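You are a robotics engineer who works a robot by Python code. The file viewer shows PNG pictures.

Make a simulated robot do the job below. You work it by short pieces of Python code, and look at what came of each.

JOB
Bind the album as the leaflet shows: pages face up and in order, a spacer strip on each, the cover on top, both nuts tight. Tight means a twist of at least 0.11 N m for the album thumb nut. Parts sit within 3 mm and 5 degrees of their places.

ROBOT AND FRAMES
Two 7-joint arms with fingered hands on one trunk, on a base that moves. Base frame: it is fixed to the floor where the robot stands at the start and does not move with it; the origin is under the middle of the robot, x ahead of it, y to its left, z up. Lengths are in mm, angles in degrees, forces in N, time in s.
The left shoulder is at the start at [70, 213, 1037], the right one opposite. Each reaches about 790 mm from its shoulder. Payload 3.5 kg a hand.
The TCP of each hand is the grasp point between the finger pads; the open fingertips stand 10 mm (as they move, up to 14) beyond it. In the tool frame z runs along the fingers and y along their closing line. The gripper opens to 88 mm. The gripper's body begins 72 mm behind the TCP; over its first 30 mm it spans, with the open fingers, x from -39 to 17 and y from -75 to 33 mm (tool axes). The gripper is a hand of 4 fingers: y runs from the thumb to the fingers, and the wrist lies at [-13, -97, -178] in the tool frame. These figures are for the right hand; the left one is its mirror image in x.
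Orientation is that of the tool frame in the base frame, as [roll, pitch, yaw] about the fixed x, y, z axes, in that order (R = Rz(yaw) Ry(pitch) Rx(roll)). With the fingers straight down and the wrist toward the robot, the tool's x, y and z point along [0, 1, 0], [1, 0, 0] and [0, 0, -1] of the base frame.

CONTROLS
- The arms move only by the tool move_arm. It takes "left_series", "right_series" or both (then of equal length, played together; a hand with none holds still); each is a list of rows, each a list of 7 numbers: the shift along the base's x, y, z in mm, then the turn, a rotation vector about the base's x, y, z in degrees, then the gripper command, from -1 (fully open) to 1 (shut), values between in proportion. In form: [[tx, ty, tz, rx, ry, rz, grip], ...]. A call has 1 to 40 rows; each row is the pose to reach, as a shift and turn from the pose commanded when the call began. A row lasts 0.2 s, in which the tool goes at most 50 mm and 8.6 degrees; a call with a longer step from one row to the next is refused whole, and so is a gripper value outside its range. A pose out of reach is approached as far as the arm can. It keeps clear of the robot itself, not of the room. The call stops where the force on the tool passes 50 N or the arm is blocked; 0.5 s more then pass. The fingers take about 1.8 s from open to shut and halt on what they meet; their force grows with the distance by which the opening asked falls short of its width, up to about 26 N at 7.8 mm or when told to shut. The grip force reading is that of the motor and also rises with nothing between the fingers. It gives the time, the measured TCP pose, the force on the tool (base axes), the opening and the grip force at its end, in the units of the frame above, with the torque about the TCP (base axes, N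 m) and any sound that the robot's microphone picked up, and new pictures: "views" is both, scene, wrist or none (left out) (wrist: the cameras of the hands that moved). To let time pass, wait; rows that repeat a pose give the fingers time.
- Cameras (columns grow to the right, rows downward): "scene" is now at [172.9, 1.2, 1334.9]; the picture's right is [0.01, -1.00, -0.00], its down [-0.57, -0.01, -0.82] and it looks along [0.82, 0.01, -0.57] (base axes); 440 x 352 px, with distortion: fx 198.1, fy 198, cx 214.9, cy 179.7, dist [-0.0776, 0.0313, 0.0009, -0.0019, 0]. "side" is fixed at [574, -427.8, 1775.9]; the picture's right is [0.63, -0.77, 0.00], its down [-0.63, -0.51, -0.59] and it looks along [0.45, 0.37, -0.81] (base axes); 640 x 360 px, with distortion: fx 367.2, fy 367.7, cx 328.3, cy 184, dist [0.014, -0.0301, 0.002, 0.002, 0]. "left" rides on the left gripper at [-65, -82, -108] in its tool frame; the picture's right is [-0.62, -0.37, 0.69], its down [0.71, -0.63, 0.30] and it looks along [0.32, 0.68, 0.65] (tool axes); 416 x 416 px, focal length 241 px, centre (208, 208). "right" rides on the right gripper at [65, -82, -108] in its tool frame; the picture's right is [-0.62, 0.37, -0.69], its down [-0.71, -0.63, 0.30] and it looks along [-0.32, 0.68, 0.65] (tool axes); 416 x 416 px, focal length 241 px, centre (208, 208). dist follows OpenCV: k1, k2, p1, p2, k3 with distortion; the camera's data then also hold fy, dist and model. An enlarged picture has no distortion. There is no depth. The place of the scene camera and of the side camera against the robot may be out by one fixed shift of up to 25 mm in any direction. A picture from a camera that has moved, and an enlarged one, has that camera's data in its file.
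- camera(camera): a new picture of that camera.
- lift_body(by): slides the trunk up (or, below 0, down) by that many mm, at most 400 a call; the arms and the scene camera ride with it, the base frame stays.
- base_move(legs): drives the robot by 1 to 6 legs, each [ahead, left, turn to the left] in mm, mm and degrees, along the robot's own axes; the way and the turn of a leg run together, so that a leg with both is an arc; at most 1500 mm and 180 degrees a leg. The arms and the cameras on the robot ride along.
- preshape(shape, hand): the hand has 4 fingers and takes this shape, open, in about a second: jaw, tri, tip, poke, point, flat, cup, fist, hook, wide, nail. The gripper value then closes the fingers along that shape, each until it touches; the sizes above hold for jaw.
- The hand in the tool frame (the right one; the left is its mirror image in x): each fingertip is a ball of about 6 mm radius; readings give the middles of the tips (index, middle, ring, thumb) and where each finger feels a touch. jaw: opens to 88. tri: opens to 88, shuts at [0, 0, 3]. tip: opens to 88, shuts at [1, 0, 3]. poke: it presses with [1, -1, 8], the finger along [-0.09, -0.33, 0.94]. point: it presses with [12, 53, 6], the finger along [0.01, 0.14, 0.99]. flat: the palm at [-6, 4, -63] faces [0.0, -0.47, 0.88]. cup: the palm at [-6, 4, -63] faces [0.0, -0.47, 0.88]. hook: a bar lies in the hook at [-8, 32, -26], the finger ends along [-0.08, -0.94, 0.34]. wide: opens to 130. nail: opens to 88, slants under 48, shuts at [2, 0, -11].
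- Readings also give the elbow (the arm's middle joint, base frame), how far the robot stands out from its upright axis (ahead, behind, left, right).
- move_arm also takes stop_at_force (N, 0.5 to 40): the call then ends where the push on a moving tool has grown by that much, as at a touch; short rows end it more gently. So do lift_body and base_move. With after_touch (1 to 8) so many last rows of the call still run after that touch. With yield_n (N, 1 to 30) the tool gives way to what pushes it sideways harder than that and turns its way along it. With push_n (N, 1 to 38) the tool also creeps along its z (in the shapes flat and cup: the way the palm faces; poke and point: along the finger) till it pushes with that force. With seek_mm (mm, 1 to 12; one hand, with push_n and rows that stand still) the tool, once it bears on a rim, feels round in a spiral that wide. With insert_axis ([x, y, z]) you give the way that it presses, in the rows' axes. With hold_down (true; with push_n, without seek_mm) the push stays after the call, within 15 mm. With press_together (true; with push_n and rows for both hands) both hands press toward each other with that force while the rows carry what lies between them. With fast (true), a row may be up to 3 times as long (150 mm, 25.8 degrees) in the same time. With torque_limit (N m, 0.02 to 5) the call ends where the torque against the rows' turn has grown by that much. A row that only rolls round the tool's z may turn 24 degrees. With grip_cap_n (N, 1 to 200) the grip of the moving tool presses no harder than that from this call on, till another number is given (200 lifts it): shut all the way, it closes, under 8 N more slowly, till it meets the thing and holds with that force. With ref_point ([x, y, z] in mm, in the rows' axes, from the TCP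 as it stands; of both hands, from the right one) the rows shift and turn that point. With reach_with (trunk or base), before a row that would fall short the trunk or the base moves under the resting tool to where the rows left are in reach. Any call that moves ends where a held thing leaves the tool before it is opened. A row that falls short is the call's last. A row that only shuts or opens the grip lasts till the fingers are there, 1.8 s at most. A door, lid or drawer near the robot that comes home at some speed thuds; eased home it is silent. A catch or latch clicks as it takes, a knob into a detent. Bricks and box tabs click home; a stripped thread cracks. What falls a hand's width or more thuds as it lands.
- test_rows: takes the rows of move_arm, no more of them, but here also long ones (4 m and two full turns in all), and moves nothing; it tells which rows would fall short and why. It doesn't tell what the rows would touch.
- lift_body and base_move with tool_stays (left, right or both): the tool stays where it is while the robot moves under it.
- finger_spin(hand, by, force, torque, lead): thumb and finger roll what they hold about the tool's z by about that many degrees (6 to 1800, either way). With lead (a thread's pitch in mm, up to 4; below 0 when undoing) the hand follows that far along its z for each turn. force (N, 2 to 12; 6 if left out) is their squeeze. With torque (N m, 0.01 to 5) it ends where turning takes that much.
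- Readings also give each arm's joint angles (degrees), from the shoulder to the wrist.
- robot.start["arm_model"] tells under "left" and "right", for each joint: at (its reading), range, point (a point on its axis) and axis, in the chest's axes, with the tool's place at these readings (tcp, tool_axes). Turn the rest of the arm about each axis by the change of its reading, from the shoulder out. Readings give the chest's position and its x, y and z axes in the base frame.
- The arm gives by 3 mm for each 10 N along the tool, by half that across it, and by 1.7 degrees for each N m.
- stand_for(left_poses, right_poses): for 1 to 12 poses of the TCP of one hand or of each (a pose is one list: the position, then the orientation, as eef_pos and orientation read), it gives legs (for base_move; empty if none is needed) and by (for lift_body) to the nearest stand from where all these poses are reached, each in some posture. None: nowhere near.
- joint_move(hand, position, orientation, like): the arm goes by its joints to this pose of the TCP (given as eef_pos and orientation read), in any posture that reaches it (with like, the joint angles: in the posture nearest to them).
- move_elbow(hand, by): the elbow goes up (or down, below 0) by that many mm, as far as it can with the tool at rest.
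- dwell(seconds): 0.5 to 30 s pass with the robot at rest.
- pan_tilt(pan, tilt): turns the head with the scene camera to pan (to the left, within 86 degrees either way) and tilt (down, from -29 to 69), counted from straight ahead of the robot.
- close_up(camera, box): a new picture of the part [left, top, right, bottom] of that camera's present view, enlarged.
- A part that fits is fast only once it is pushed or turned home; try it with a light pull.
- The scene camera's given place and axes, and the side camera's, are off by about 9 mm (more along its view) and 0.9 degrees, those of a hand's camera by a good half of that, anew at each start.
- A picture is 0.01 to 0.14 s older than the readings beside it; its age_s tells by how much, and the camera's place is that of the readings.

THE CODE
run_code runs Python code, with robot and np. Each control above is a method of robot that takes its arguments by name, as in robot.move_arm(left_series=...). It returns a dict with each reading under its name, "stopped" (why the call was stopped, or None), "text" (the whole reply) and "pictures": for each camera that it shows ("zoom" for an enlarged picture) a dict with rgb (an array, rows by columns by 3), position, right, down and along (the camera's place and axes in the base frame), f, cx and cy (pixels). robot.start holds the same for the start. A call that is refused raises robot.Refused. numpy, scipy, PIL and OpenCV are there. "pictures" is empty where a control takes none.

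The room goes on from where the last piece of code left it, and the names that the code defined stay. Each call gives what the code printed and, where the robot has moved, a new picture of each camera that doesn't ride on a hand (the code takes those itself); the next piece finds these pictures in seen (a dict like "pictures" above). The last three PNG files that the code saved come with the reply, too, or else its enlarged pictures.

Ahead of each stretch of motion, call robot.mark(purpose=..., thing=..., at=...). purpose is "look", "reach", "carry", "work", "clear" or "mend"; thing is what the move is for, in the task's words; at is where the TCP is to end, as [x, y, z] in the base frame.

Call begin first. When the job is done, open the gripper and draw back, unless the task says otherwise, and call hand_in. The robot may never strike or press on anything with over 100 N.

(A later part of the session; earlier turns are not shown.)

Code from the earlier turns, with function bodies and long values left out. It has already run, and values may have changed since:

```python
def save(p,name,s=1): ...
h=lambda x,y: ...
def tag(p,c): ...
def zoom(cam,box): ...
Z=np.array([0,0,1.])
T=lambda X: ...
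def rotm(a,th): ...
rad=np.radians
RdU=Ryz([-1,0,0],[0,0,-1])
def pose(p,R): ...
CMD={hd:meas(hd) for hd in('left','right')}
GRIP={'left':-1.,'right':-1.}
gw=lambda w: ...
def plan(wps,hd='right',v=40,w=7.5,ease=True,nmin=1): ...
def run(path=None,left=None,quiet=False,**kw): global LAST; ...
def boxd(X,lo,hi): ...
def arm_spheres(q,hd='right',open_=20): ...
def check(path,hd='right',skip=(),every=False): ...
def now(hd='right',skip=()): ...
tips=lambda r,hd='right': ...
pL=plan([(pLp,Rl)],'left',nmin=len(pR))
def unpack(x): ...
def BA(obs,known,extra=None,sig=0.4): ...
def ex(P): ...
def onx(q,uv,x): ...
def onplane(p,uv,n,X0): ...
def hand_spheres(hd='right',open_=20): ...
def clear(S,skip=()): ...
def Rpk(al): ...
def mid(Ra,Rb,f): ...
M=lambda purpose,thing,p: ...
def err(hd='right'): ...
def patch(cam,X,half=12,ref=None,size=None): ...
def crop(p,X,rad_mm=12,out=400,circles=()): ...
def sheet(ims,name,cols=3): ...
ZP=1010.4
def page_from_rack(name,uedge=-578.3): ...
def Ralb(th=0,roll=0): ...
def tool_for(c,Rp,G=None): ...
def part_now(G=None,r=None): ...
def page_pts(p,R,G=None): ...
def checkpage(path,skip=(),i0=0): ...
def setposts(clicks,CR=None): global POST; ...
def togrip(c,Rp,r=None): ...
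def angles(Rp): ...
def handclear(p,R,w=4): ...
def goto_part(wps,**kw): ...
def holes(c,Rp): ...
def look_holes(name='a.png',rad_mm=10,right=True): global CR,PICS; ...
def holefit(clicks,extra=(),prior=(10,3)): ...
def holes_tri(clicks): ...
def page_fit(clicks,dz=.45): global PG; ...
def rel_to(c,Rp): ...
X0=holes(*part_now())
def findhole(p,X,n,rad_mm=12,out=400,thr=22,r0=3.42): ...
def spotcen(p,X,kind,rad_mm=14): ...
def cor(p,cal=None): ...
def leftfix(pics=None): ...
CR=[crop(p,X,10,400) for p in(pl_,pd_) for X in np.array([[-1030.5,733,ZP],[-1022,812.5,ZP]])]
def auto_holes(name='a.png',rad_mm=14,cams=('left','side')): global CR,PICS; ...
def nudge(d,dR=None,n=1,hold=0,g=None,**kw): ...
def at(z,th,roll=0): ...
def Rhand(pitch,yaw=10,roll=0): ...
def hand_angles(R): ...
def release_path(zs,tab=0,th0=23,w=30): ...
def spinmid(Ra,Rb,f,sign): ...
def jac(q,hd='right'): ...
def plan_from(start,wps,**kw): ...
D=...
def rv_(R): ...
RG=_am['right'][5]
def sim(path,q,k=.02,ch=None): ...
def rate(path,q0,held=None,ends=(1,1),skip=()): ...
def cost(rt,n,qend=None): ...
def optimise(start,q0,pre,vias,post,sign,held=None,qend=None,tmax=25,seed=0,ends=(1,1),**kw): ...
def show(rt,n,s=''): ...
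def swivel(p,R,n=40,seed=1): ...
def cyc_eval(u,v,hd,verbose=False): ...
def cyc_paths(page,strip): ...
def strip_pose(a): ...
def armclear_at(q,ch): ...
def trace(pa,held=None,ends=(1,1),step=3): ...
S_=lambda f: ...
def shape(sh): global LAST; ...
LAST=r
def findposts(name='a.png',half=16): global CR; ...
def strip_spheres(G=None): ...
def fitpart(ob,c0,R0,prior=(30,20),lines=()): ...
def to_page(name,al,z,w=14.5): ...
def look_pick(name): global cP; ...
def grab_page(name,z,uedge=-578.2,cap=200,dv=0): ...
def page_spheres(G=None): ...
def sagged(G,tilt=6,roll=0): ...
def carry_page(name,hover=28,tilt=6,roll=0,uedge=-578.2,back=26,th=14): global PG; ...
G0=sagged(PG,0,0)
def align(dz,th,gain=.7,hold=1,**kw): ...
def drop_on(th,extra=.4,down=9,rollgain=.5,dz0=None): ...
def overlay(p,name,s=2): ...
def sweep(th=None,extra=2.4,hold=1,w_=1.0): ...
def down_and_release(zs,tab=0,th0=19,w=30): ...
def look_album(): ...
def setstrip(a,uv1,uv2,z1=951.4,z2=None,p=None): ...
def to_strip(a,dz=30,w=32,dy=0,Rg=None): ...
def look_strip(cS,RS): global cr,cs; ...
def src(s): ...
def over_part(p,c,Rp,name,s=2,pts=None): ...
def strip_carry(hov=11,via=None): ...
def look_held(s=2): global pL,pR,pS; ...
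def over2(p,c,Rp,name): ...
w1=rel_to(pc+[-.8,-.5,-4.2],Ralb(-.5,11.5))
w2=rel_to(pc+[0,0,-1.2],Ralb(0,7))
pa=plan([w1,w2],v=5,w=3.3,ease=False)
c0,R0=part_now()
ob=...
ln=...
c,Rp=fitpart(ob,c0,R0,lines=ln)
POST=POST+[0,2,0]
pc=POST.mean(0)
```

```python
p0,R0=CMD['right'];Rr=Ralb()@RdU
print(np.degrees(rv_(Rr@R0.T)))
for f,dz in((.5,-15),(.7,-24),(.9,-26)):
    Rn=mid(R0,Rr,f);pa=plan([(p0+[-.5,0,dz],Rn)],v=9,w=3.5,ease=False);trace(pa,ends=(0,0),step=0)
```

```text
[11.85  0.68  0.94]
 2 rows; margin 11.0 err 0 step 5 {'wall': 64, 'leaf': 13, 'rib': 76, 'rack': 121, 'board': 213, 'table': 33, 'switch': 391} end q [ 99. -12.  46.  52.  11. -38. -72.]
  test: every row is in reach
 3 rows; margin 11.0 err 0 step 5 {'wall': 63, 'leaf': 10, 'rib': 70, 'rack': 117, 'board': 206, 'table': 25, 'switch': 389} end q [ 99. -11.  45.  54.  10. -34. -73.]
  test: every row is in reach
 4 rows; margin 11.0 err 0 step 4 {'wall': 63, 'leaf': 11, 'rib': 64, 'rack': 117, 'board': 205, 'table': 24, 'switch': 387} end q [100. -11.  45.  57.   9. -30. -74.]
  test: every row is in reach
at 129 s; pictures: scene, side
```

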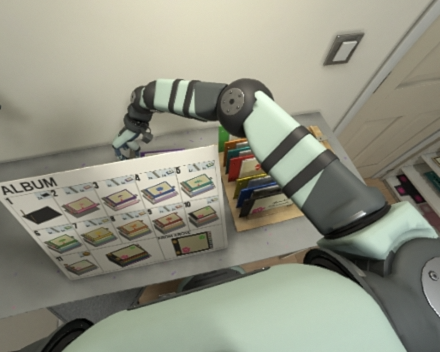

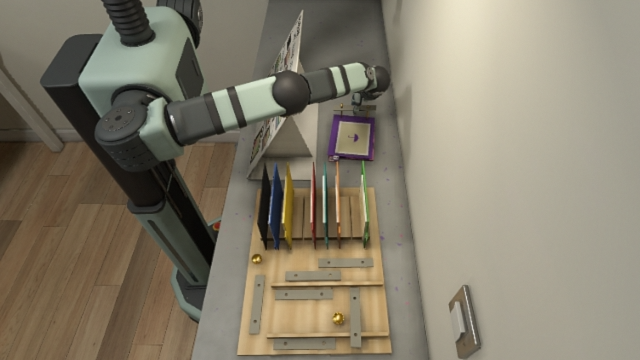

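```python
Rn=mid(R0,Rr,.65);pa=plan([(p0+[-.7,-.3,-22],Rn)],v=9,w=3.5,ease=False)
r=run(pa+[(pa[-1][0],Rn,gw(32))],grip_cap_n=200)
def look_stack():
    global pL,pS
    pL=zoom('left',[290,70,416,200]);pL['fix']=leftfix();save(pL,'a.png',2);pS=patch('side',np.r_[pc[:2]+[60,0],960]);save(pS,'b.png',2)
look_stack()
```

```text
t=130.9 stop=None p=[-1028.46   778.76   977.3 ] dp=[-1.64  0.56  0.56] dR=[-0.21 -0.12 -0.15] F=[-0.09 -0.58  0.  ] w=31.4 gf=0.0 q=[ 99. -11.  46.  55.  11. -34. -73.] elb=[-736.  613. 1296.] chestz=1267.7
at 131 s; pictures: scene, side, a.png, b.png
```

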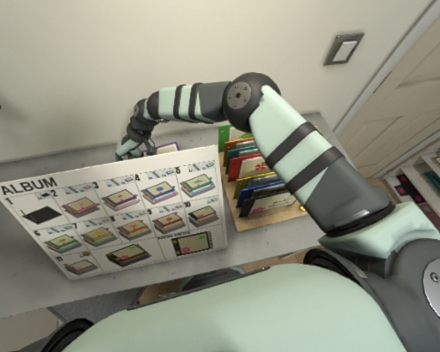

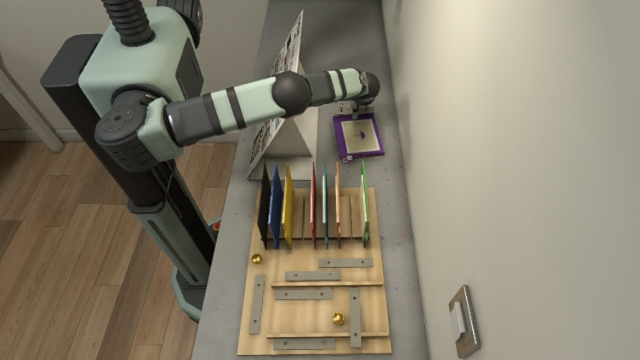

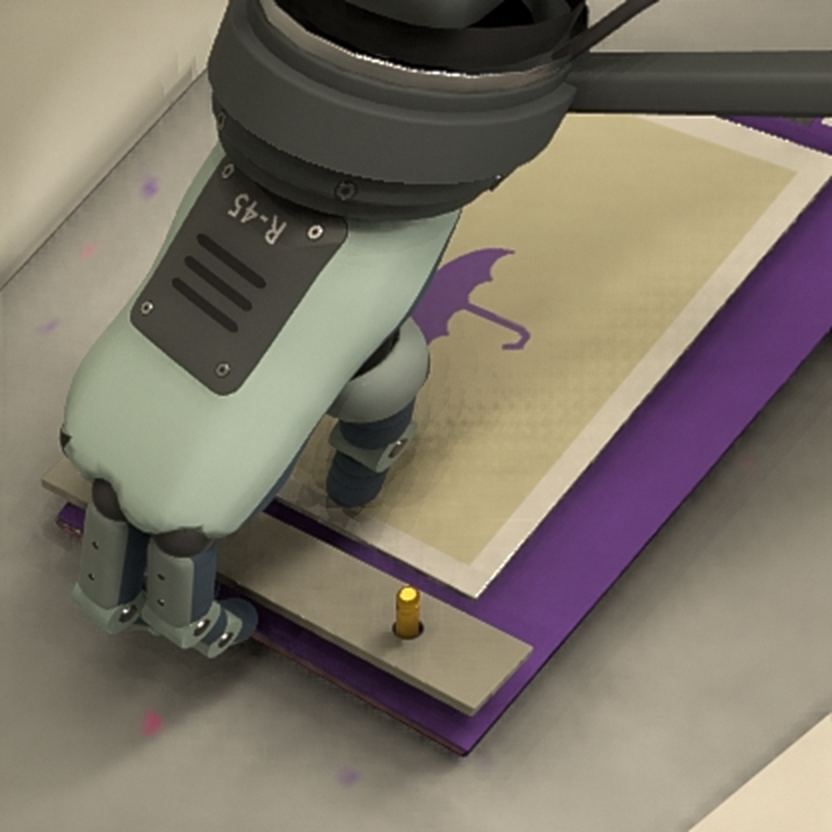

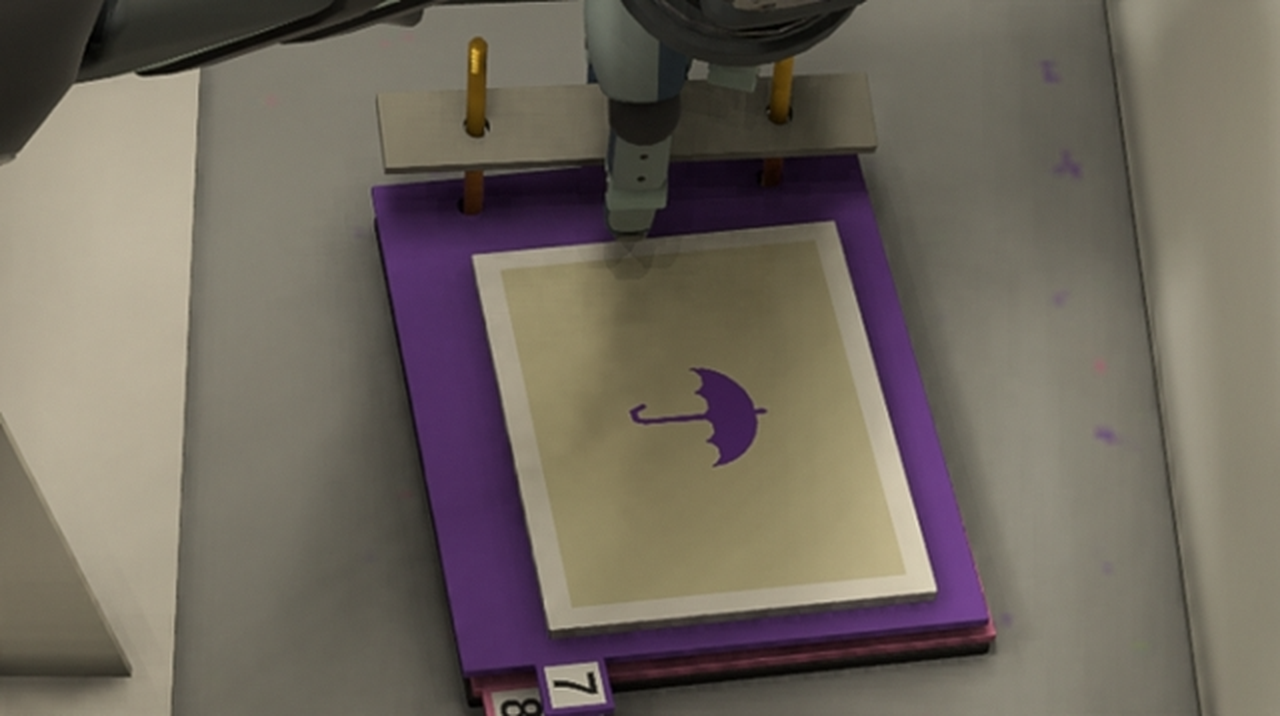

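```python
pR=zoom('right',[60,140,290,370]);save(pR,'a.png',2)
pL=patch('left',np.r_[pc[:2],975]);pL['fix']=leftfix();save(pL,'b.png',2)
print(LAST['right_fingertips'],LAST.get('right_touch'))
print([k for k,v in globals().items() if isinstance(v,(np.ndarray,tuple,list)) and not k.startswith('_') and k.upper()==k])
```

```text
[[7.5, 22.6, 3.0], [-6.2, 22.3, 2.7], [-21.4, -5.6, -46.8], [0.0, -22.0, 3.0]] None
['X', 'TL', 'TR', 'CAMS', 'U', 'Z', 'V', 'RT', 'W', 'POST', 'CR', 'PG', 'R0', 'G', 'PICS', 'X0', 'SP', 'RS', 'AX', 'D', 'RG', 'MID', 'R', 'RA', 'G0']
at 131 s; pictures: a.png, b.png
```

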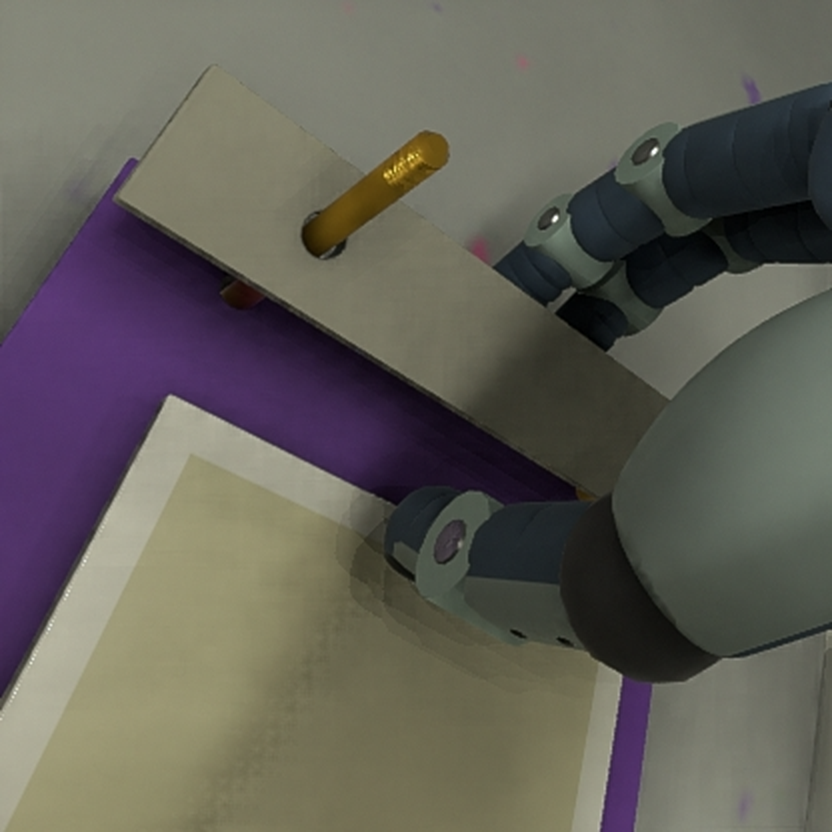

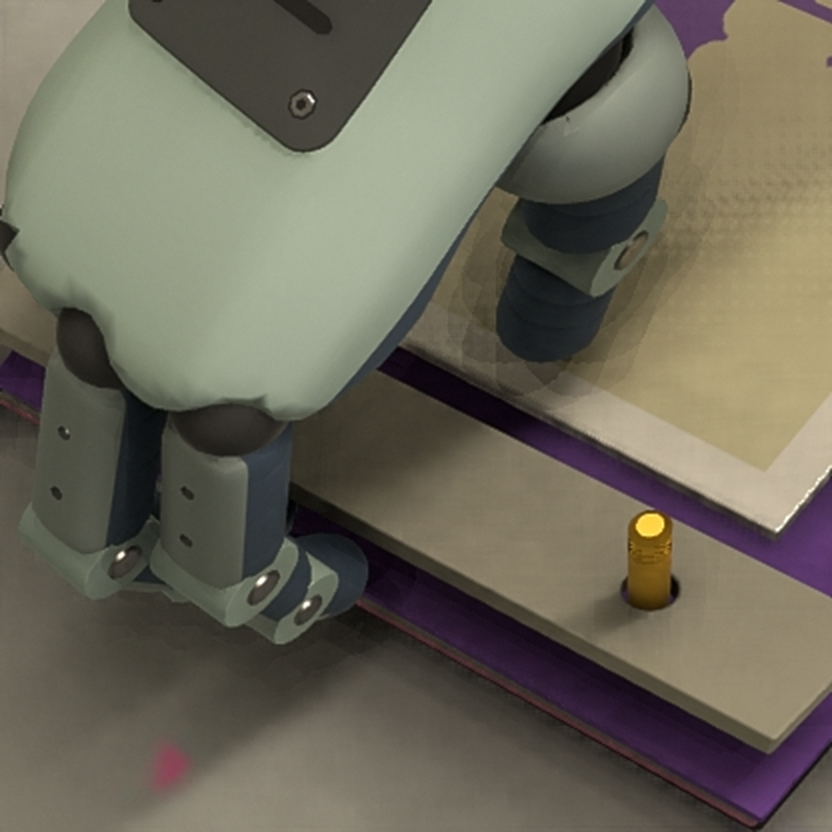

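```python
c0=np.r_[pc[:2],978];R0=rotm(Z,rad(10))@Ralb(-15)
ob=[(pL,h(650,593),(0,-40,0)),(pL,h(772,741),(-11,-64,0),.6),(pS,h(476,125),(0,-40,0),.5),(pS,h(780,112),(0,40,0),.5),(pS,h(385,168),(11,-64,0),.7),(pS,h(877,146),(11,64,0),.7),(pS,h(377,95),(-11,-64,0),.7),(pS,h(866,73),(-11,64,0),.7),(pR,h(324,234),(0,-40,0),1.2),(pR,h(213,65),(-11,-64,0),1.2),(pR,h(114,200),(11,-64,0),1.2)]
ln=[(pL,h(400,380),(11,0,0),(0,1,0),.3),(pL,h(800,583),(11,0,0),(0,1,0),.3),(pL,h(300,486),(-11,0,0),(0,1,0),.3),(pL,h(600,648),(-11,0,0),(0,1,0),.3)]
c,Rp=fitpart(ob,c0,R0,lines=ln);print(c,angles(Rp),holes(c,Rp))
for X in T(tips(LAST)) if False else [T(x) for x in tips(LAST)]: print('tip in strip',Rp.T@(X-c))
print(X0,G0,D)
findposts(half=16)
```

```text
1818181823)), (array([-910.57,  744.92, 1127.31]), array([[-0.09, -0.99, -0.08],
       [-0.99,  0.1 , -0.07],
       [ 0.08,  0.07, -0.99]]), np.float64(0.31818181818181823)), (array([-876.94,  744.18, 1134.17]), array([[-0.15, -0.98, -0.14],
       [-0.98,  0.17, -0.12],
       [ 0.14,  0.12, -0.98]]), np.float64(0.31818181818181823)), (array([-841.23,  740.44, 1139.47]), array([[-0.22, -0.95, -0.22],
       [-0.95,  0.26, -0.17],
       [ 0.22,  0.17, -0.96]]), np.float64(0.31818181818181823)), (array([-804.43,  734.43, 1143.8 ]), array([[-0.27, -0.91, -0.3 ],
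       [-0.91,  0.35, -0.22],
       [ 0.3 ,  0.22, -0.93]]), np.float64(0.31818181818181823)), (array([-768.16,  726.98, 1147.05]), array([[-0.32, -0.87, -0.38],
       [-0.87,  0.43, -0.25],
       [ 0.38,  0.25, -0.89]]), np.float64(0.31818181818181823)), (array([-734.07,  718.9 , 1149.14]), array([[-0.36, -0.81, -0.46],
       [-0.81,  0.52, -0.28],
       [ 0.46,  0.28, -0.84]]), np.float64(0.31818181818181823)), (array([-703.8 ,  711.03, 1149.99]), array([[-0.39, -0.74, -0.54],
       [-0.74,  0.6 , -0.29],
       [ 0.54,  0.29, -0.79]]), np.float64(0.31818181818181823)), (array([-677.13,  703.2 , 1149.52]), array([[-0.41, -0.67, -0.62],
       [-0.67,  0.68, -0.29],
       [ 0.62,  0.29, -0.73]]), np.float64(0.31818181818181823)), (array([-651.83,  694.3 , 1147.77]), array([[-0.42, -0.59, -0.69],
       [-0.59,  0.75, -0.29],
       [ 0.69,  0.29, -0.66]]), np.float64(0.31818181818181823)), (array([-628.02,  684.63, 1144.76]), array([[-0.41, -0.51, -0.76],
       [-0.51,  0.82, -0.27],
       [ 0.76,  0.27, -0.59]]), np.float64(0.31818181818181823)), (array([-605.88,  674.52, 1140.5 ]), array([[-0.39, -0.42, -0.82],
       [-0.42,  0.87, -0.25],
       [ 0.82,  0.25, -0.52]]), np.float64(0.31818181818181823)), (array([-585.58,  664.28, 1135.01]), array([[-0.37, -0.33, -0.87],
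       [-0.33,  0.92, -0.21],
       [ 0.87,  0.21, -0.45]]), np.float64(0.31818181818181823)), (array([-567.3 ,  654.24, 1128.3 ]), array([[-0.33, -0.24, -0.91],
       [-0.24,  0.96, -0.17],
       [ 0.91,  0.17, -0.37]]), np.float64(0.31818181818181823)), (array([-550.1 ,  643.61, 1116.44]), array([[-0.28, -0.15, -0.95],
       [-0.15,  0.98, -0.11],
       [ 0.95,  0.11, -0.3 ]]), np.float64(0.31818181818181823)), (array([-533.59,  631.62, 1087.26]), array([[-0.23, -0.07, -0.97],
       [-0.07,  1.  , -0.05],
       [ 0.97,  0.05, -0.23]]), np.float64(0.31818181818181823)), (array([-528.15,  627.3 , 1053.18]), array([[-0.17,  0.  , -0.98],
       [ 0.  ,  1.  ,  0.  ],
       [ 0.98,  0.  , -0.17]]), np.float64(0.31818181818181823)), (array([-531.44,  627.3 , 1026.51]), array([[-0.17,  0.  , -0.98],
       [ 0.  ,  1.  ,  0.  ],
       [ 0.98,  0.  , -0.17]]), np.float64(0.31818181818181823)), (array([-535. ,  627.3, 1012. ]), array([[-0.17,  0.  , -0.98],
       [ 0.  ,  1.  ,  0.  ],
       [ 0.98,  0.  , -0.17]]), np.float64(0.31818181818181823))], [114, 18, 36, 86, 6, -18, -72], [127.0, 146.1, 59.4, 95.6, 56.2, -47.4, -71.0]), ([(array([-571.  ,  629.  , 1020.82]), array([[-0.17,  0.  , -0.98],
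       [ 0.  ,  1.  ,  0.  ],
       [ 0.98,  0.  , -0.17]]), np.float64(0.31818181818181823)), (array([-562.  ,  629.  , 1053.96]), array([[-0.17,  0.  , -0.98],
       [ 0.  ,  1.  ,  0.  ],
       [ 0.98,  0.  , -0.17]]), np.float64(0.31818181818181823)), (array([-562.  ,  629.  , 1093.94]), array([[-0.17,  0.  , -0.98],
       [ 0.  ,  1.  ,  0.  ],
       [ 0.98,  0.  , -0.17]]), np.float64(0.31818181818181823)), (array([-563.97,  630.9 , 1136.13]), array([[-0.17,  0.  , -0.98],
       [ 0.  ,  1.  ,  0.  ],
       [ 0.98,  0.  , -0.17]]), np.float64(0.31818181818181823)), (array([-572.52,  639.85, 1157.98]), array([[-0.17,  0.  , -0.98],
       [ 0.04,  1.  , -0.  ],
       [ 0.98, -0.04, -0.17]]), np.float64(0.31818181818181823)), (array([-579.21,  648.61, 1160.37]), array([[-0.17,  0.02, -0.99],
       [ 0.17,  0.99, -0.01],
       [ 0.97, -0.17, -0.17]]), np.float64(0.31818181818181823)), (array([-585.45,  657.95, 1162.17]), array([[-0.17,  0.03, -0.99],
       [ 0.29,  0.96, -0.02],
       [ 0.94, -0.29, -0.17]]), np.float64(0.31818181818181823)), (array([-591.7 ,  667.62, 1163.45]), array([[-0.16,  0.04, -0.99],
       [ 0.41,  0.91, -0.03],
       [ 0.9 , -0.41, -0.16]]), np.float64(0.31818181818181823)), (array([-598.42,  677.36, 1164.29]), array([[-0.15,  0.05, -0.99],
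       [ 0.52,  0.85, -0.04],
       [ 0.84, -0.52, -0.16]]), np.float64(0.31818181818181823)), (array([-606.07,  686.89, 1164.78]), array([[-0.15,  0.06, -0.99],
       [ 0.63,  0.78, -0.05],
       [ 0.77, -0.63, -0.15]]), np.float64(0.31818181818181823)), (array([-615.12,  695.96, 1164.98]), array([[-0.14,  0.07, -0.99],
       [ 0.72,  0.69, -0.05],
       [ 0.68, -0.72, -0.14]]), np.float64(0.31818181818181823)), (array([-626.31,  704.4 , 1164.79]), array([[-0.13,  0.07, -0.99],
       [ 0.8 ,  0.59, -0.06],
       [ 0.58, -0.8 , -0.13]]), np.float64(0.31818181818181823)), (array([-641.17,  712.53, 1163.34]), array([[-0.12,  0.08, -0.99],
       [ 0.87,  0.49, -0.06],
       [ 0.48, -0.87, -0.13]]), np.float64(0.31818181818181823)), (array([-659.35,  720.43, 1160.71]), array([[-0.11,  0.08, -0.99],
       [ 0.93,  0.37, -0.07],
       [ 0.36, -0.92, -0.12]]), np.float64(0.31818181818181823)), (array([-680.24,  728.08, 1157.11]), array([[-0.09,  0.09, -0.99],
       [ 0.96,  0.25, -0.07],
       [ 0.25, -0.96, -0.11]]), np.float64(0.31818181818181823)), (array([-703.21,  735.49, 1152.79]), array([[-0.08,  0.09, -0.99],
       [ 0.99,  0.13, -0.07],
       [ 0.12, -0.99, -0.1 ]]), np.float64(0.31818181818181823)), (array([-720.2 ,  740.52, 1149.44]), array([[-0.07,  0.09, -0.99],
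       [ 1.  ,  0.04, -0.07],
       [ 0.03, -1.  , -0.09]]), np.float64(0.31818181818181823)), (array([-728.9 ,  742.99, 1147.7 ]), array([[-0.07,  0.09, -0.99],
       [ 1.  , -0.  , -0.07],
       [-0.01, -1.  , -0.09]]), np.float64(0.31818181818181823))], [121, 146, 49, 107, 35, -42, -61], [85.2, 87.1, 107.8, 101.1, 69.5, -39.5, 48.4]), ([(array([-744.96,  742.84, 1138.66]), array([[-0.07,  0.09, -0.99],
       [ 1.  ,  0.01, -0.07],
       [ 0.  , -1.  , -0.09]]), np.float64(0.31818181818181823)), (array([-778.67,  744.95, 1119.98]), array([[-0.06,  0.11, -0.99],
       [ 1.  ,  0.03, -0.06],
       [ 0.03, -0.99, -0.11]]), np.float64(0.31818181818181823)), (array([-812.39,  747.07, 1101.3 ]), array([[-0.05,  0.12, -0.99],
       [ 1.  ,  0.06, -0.05],
       [ 0.05, -0.99, -0.13]]), np.float64(0.31818181818181823)), (array([-846.1 ,  749.18, 1082.62]), array([[-0.05,  0.14, -0.99],
       [ 1.  ,  0.09, -0.04],
       [ 0.08, -0.99, -0.14]]), np.float64(0.31818181818181823)), (array([-869.7 ,  750.66, 1069.54]), array([[-0.04,  0.15, -0.99],
       [ 0.99,  0.11, -0.03],
       [ 0.1 , -0.98, -0.15]]), np.float64(0.31818181818181823)), (array([-881.5,  751.4, 1063. ]), array([[-0.04,  0.15, -0.99],
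       [ 0.99,  0.12, -0.02],
       [ 0.11, -0.98, -0.16]]), np.float64(0.31818181818181823))], [85.2, 87.1, 107.8, 101.1, 69.5, -39.5, 48.4], [78, 67, 101, 106, 51, -12, 62]), ([(array([-886.67,  754.  ,  989.37]), array([[-0.06,  0.4 , -0.91],
       [ 0.99,  0.1 , -0.03],
       [ 0.08, -0.91, -0.41]]), np.float64(0.31818181818181823)), (array([-882.37,  754.  ,  972.7 ]), array([[-0.05,  0.51, -0.86],
       [ 1.  ,  0.06, -0.02],
       [ 0.04, -0.86, -0.51]]), np.float64(0.31818181818181823)), (array([-875.57,  754.  ,  970.  ]), array([[-0.03,  0.61, -0.79],
       [ 1.  ,  0.02, -0.02],
       [ 0.  , -0.79, -0.61]]), np.float64(0.31818181818181823)), (array([-867.83,  752.58,  987.38]), array([[-0.03,  0.67, -0.75],
       [ 1.  ,  0.02, -0.02],
       [-0.  , -0.75, -0.67]]), np.float64(0.31818181818181823)), (array([-862.66,  751.26, 1004.7 ]), array([[-0.03,  0.69, -0.72],
       [ 1.  ,  0.02, -0.02],
       [ 0.  , -0.72, -0.69]]), np.float64(0.31818181818181823))], [77, 59, 99, 102, 58, -3, 61], [97.0, 46.4, 79.7, 95.8, 75.4, -6.7, 73.8])]
at 131 s; pictures: a.png
```

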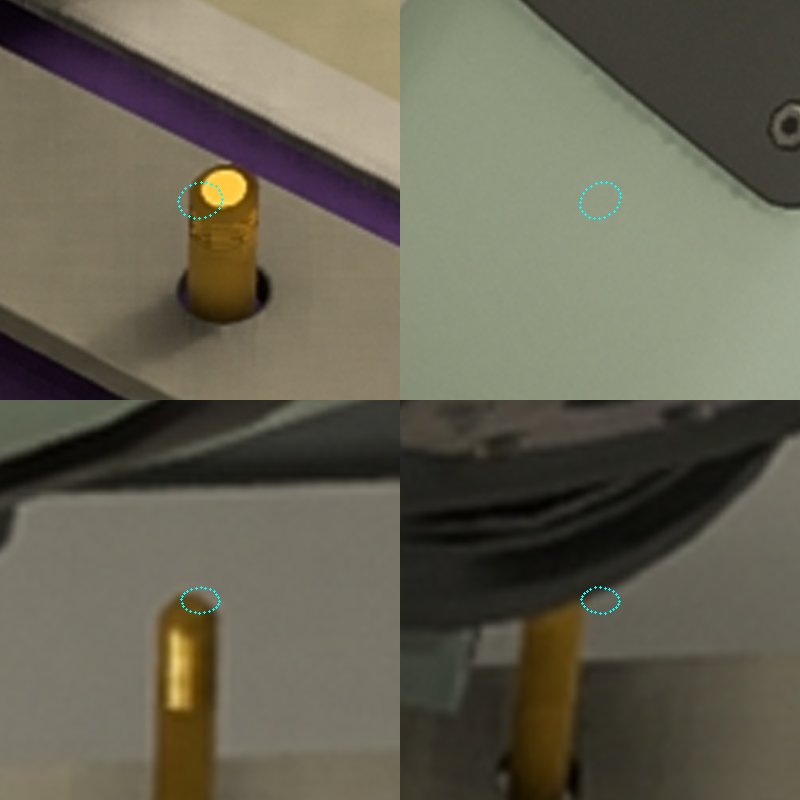

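```python
print(c,angles(Rp),holes(c,Rp))
for X in [T(x) for x in tips(LAST)]: print('tip in strip',Rp.T@(X-c))
print(robot.start.keys())
ps0=robot.start['pictures']['side'];save(ps0,'a.png',2)
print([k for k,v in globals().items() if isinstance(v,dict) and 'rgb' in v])
```

```text
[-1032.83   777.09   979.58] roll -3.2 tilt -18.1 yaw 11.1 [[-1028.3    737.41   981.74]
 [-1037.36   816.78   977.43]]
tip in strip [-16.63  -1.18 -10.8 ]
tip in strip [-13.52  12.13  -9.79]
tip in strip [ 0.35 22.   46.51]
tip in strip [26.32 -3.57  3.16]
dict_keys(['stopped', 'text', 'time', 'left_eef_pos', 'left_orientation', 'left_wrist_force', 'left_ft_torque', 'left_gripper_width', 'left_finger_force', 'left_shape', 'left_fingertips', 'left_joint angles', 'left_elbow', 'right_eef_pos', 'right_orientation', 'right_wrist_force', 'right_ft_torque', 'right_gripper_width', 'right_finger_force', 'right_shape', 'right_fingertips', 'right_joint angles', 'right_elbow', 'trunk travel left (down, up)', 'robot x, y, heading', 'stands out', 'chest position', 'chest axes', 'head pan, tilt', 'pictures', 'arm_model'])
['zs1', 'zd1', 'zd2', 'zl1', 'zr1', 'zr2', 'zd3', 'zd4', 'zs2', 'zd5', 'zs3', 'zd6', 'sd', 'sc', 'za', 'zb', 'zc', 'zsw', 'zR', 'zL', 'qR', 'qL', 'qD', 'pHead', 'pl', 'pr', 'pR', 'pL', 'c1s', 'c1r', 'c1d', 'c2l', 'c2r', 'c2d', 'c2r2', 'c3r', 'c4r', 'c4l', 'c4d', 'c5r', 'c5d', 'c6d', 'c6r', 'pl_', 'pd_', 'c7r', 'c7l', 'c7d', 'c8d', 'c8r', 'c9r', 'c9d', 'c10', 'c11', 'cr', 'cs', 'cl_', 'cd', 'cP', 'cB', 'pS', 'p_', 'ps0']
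at 131 s; pictures: a.png
```

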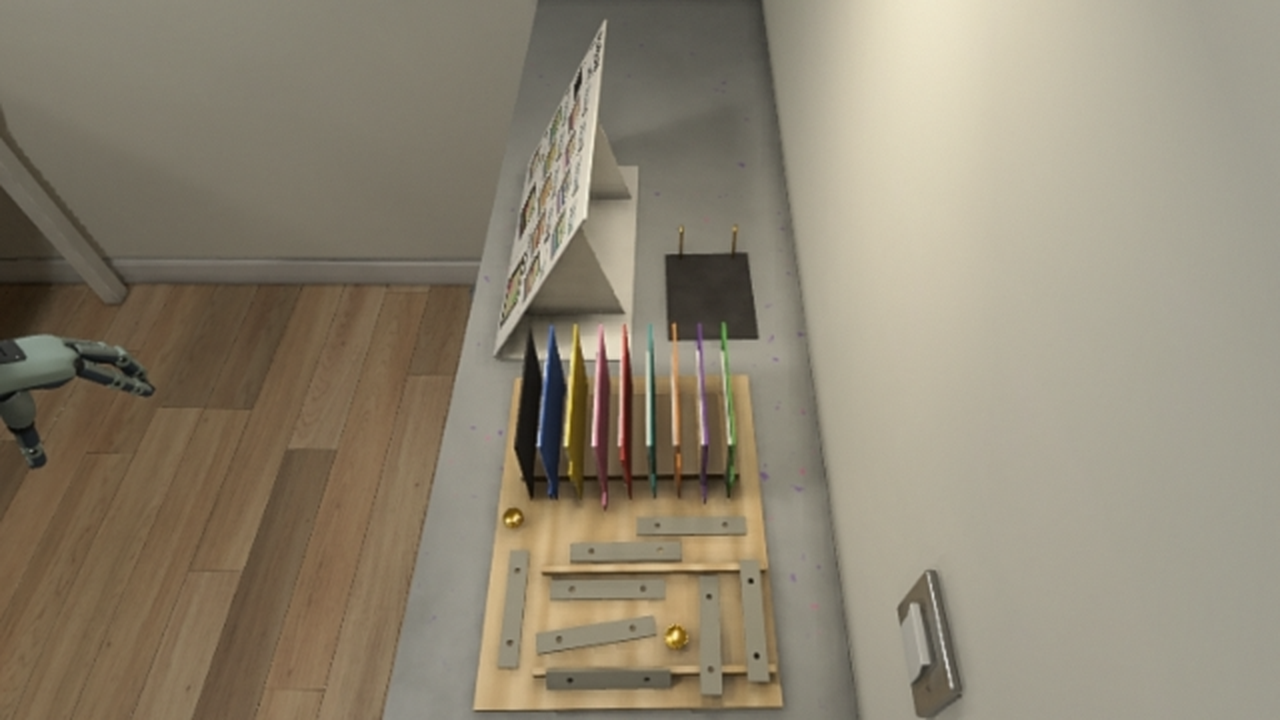

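```python
ps0=tag(dict(ps0),'side')
C0=np.array([onplane(ps0,h(*u),Z,[0,0,942.3]) for u in[(666,254),(748,252),(758,338),(668,339)]]);print(C0,C0.mean(0));ALB0=C0.mean(0)
POSTold=POST.copy()
POST=np.c_[holes(c,Rp)[:,:2],[ZP,ZP]];POST[0]=onplane(*CR[0][1](223,187),Z,[0,0,ZP]);print(POST);pc=POST.mean(0)
print('centre now',pc+Ralb()@[74,0,0],'shift',pc+Ralb()@[74,0,0]-ALB0, np.degrees(np.arctan2(Ralb()[1,0],Ralb()[0,0])))
print('before',POSTold.mean(0))
```

```text
[[-1000.35   710.47   942.3 ]
 [-1002.64   839.28   942.3 ]
 [ -830.73   839.28   942.3 ]
 [ -830.75   710.36   942.3 ]] [-916.12  774.85  942.3 ]
[[-1028.52   737.78  1010.4 ]
 [-1037.36   816.78  1010.4 ]]
centre now [-959.4   785.51 1010.4 ] shift [-43.28  10.66  68.1 ] 6.385945993570645
before [-1026.37   778.29  1010.4 ]
at 131 s; pictures: none, as the robot has not moved
```

```python
M('clear','spacer strip',CMD['right'][0]+[-4,0,0])
r=nudge(Ralb()@[-4.5,0,0],n=2);look_stack()
```

```text
t=131.6 stop=None p=[-1031.97   778.33   976.7 ] dp=[-0.68  0.62 -0.04] dR=[-0.21 -0.12 -0.05] F=[ 0.18 -0.41  0.5 ] w=31.5 gf=0.0 q=[ 99. -12.  46.  53.  11. -35. -73.] elb=[-747.  612. 1292.] chestz=1267.7
at 132 s; pictures: scene, side, a.png, b.png
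```

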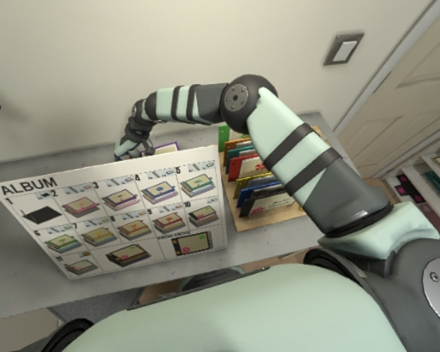

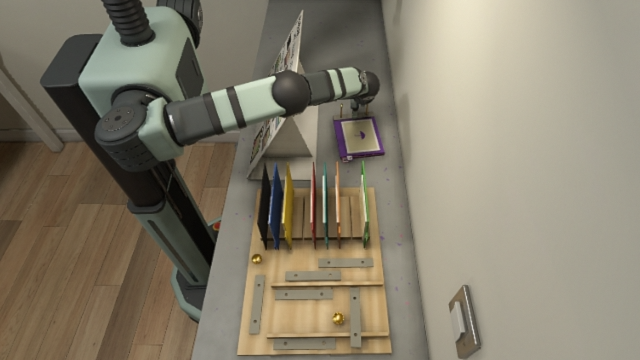

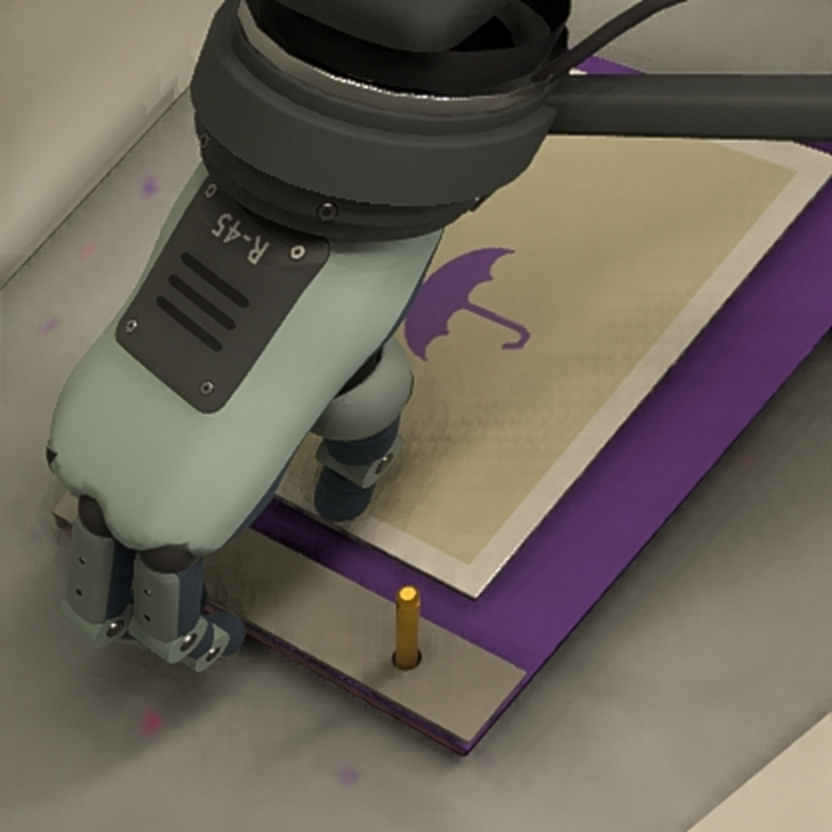

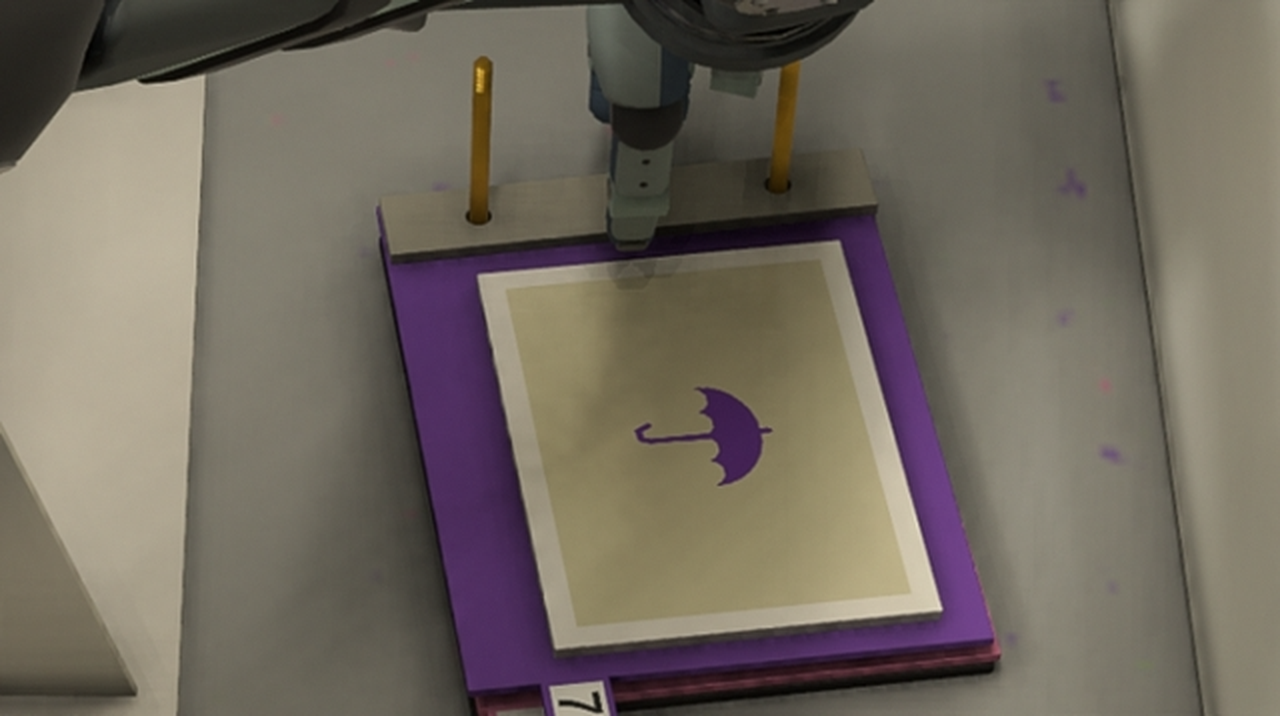

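```python
A=Ralb();p0,R0=CMD['right'];Rh=rotm(Z,rad(-4))@A@RdU
pt=np.r_[pc[:2],0]+A@[112,0,0]
pa=plan([(np.r_[(p0[:2]+pt[:2])/2,982],mid(R0,Rh,.6),gw(46)),(pt+[-6,0,975],Rh,gw(52)),(pt+[0,0,965],Rh,gw(52))],v=35,w=6)
trace(pa,ends=(0,0),step=0)
At=rotm(Z,rad(-5));pe=np.array([-1024,777,0])+At@[112,0,0];Re=rotm(Z,rad(-11.4))@Rh
pb=plan_from(pa[-1][:2],[(pe+[0,0,963],Re)],v=6,w=3);show(rate(pa+pb,LAST['right_joint angles'],None,(0,0)),len(pb));print(pt,pe)
```

```text
5 rows; margin 14.0 err 0 step 6 {'wall': 63, 'leaf': 17, 'rib': 75, 'rack': 58, 'board': 117, 'table': 16, 'switch': 328} end q [103.   3.  39.  68.   1. -35. -86.]
  test: every row is in reach
 6 rows; margin 14.0 err 0 step 6 {'wall': 63, 'leaf': 17, 'rib': 42, 'rack': 50, 'board': 110, 'table': 14, 'switch': 319} end q [107.   8.  39.  83.   3. -19. -78.]
[-921.64  789.74    0.  ] [-912.43  767.24    0.  ]
at 132 s; pictures: scene, side
```

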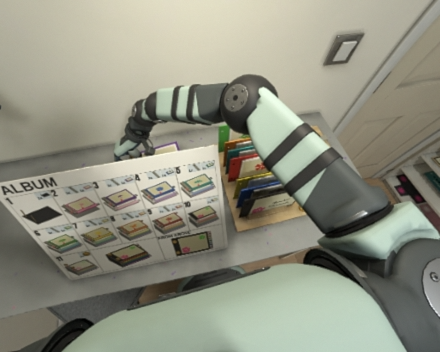

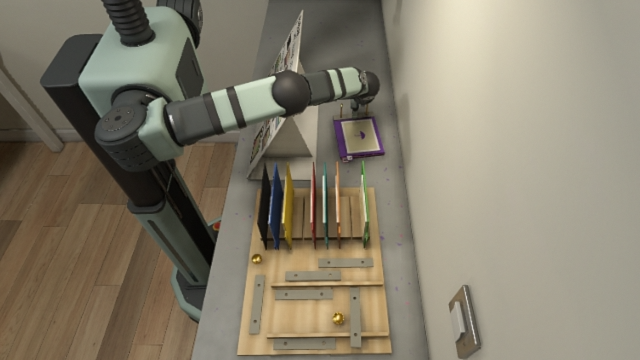

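```python
M('mend','album',pe+[0,0,963])
r=run(pa);r=run([CMD['right']+(GRIP['right'],)]*2,push_n=4)
p1_,R1_=CMD['right'];pb=plan([(np.r_[pe[:2]+(p1_[:2]-pt[:2]),p1_[2]],rotm(Z,rad(-11.4))@R1_)],v=6,w=3)
r=run(pb,push_n=4);look_stack()
```

```text
t=133.1 stop=None p=[-922.58  788.8   967.7 ] dp=[-0.95 -0.94  2.7 ] dR=[0.2  0.11 0.12] F=[-0.15 -0.79  3.7 ] w=51.3 gf=0.1 q=[103.   4.  41.  69.   5. -34. -88.] elb=[-662.  621. 1310.] chestz=1265.1
   right_touch [[11.7, 33.7, 10.7], [-8.7, 32.5, 9.0], None, [3.2, -35.9, 9.4]]
t=133.7 stop=None p=[-922.6   789.08  967.6 ] dp=[0. 0. 0.] dR=[0. 0. 0.] F=[-0.35 -0.1   4.5 ] w=52.3 gf=0.1 q=[103.   4.  41.  69.   5. -34. -88.] elb=[-662.  621. 1310.] chestz=1265.0
   left_mean force [-0.03, 0.08, -0.44]
   right_mean force [-0.1, 0.87, 4.59]
   right_touch [None, [-9.0, 31.8, 9.6], None, [2.7, -36.4, 10.3]]
t=135.4 stop=None p=[-914.17  768.08  968.1 ] dp=[0. 0. 0.] dR=[0. 0. 0.] F=[0.25 1.23 3.8 ] w=50.5 gf=0.2 q=[107.   9.  42.  84.   7. -18. -80.] elb=[-632.  620. 1328.] chestz=1265.1
   right_touch [[11.3, 33.4, 9.8], [-9.0, 31.2, 9.8], None, None]
at 135 s; pictures: scene, side, a.png, b.png
```

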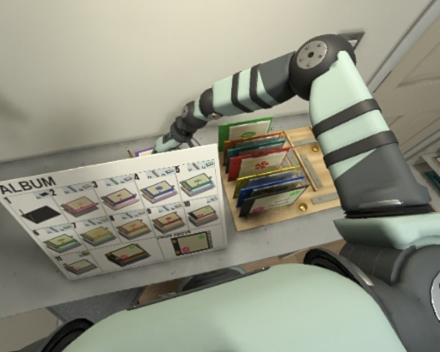

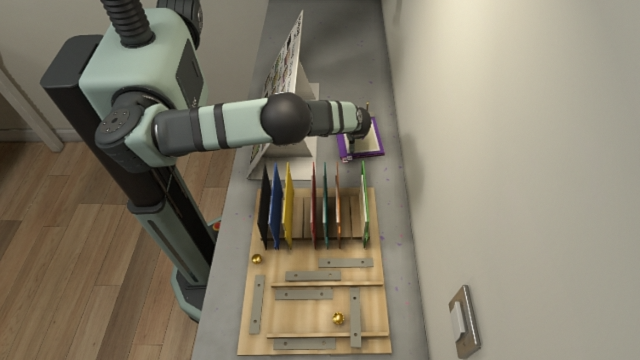

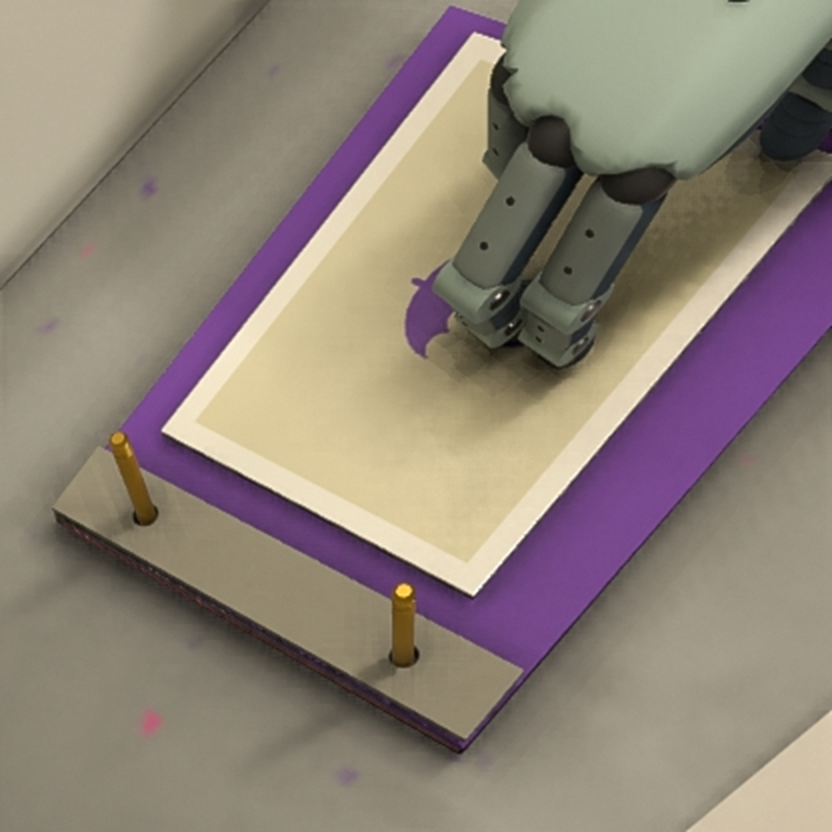

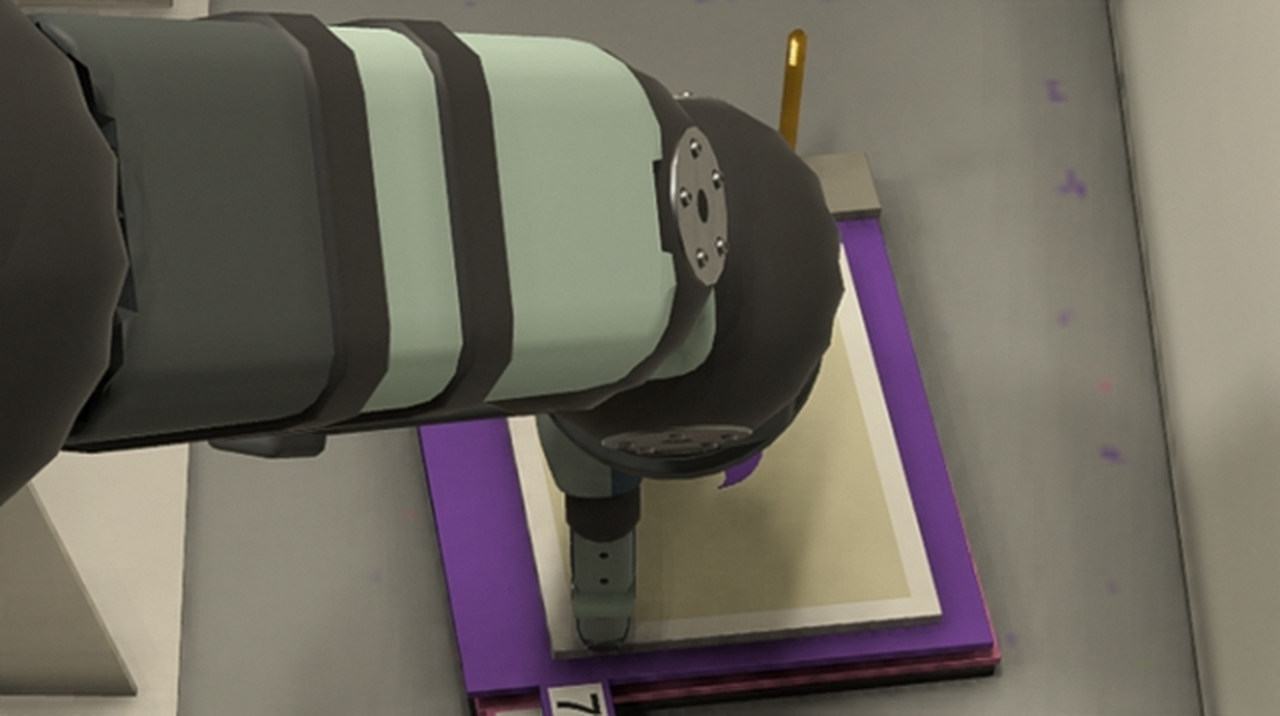

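```python
findposts(half=10)
def Gpage(al,z):
    R=Rpk(al);p=np.array([-588.7,0,z]);Rp=np.array([[1,0,0],[0,0,-1],[0,1,0.]]);c=np.array([-578.2-159,-.7,947.6+65]);return R.T@(c-p),R.T@Rp
for al in(10,5,0):
  for z in (1008,):
    G_=Gpage(al,z)
    for dz,th in((28,14),(0,11),(-50,19)):
        p,R=tool_for(pc+[0,0,dz],Ralb(th),G_);print(al,z,dz,p.round(),{k:round(v) for k,v in handclear(p,R).items()})
    print('  pick',{k:round(v) for k,v in handclear(np.array([-588.7,568,z]),Rpk(al)).items()})
```

```text
10 1008 28 [-889.  789. 1074.] {'wall': 6, 'leaf': 159, 'rib': 128, 'rack': 41, 'board': 104, 'table': 106, 'switch': 326}
10 1008 0 [-887.  789. 1038.] {'wall': 5, 'leaf': 173, 'rib': 117, 'rack': 18, 'board': 71, 'table': 68, 'switch': 317}
10 1008 -50 [-893.  788. 1008.] {'wall': 8, 'leaf': 172, 'rib': 111, 'rack': 19, 'board': 61, 'table': 43, 'switch': 342}
  pick {'wall': 298, 'leaf': 204, 'rib': 197, 'rack': -9, 'board': 14, 'table': 39, 'switch': 333}
5 1008 28 [-889.  789. 1074.] {'wall': 15, 'leaf': 148, 'rib': 126, 'rack': 41, 'board': 105, 'table': 106, 'switch': 326}
5 1008 0 [-887.  789. 1038.] {'wall': 14, 'leaf': 163, 'rib': 116, 'rack': 13, 'board': 72, 'table': 69, 'switch': 317}
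5 1008 -50 [-893.  788. 1008.] {'wall': 17, 'leaf': 158, 'rib': 109, 'rack': 14, 'board': 61, 'table': 43, 'switch': 342}
  pick {'wall': 298, 'leaf': 204, 'rib': 198, 'rack': -9, 'board': 3, 'table': 28, 'switch': 335}
0 1008 28 [-889.  789. 1074.] {'wall': 25, 'leaf': 138, 'rib': 124, 'rack': 41, 'board': 105, 'table': 106, 'switch': 328}
0 1008 0 [-887.  789. 1038.] {'wall': 24, 'leaf': 151, 'rib': 114, 'rack': 10, 'board': 72, 'table': 69, 'switch': 319}
0 1008 -50 [-893.  788. 1008.] {'wall': 27, 'leaf': 143, 'rib': 107, 'rack': 11, 'board': 62, 'table': 43, 'switch': 344}
  pick {'wall': 298, 'leaf': 204, 'rib': 198, 'rack': -9, 'board': -8, 'table': 16, 'switch': 336}
at 135 s; pictures: a.png
```

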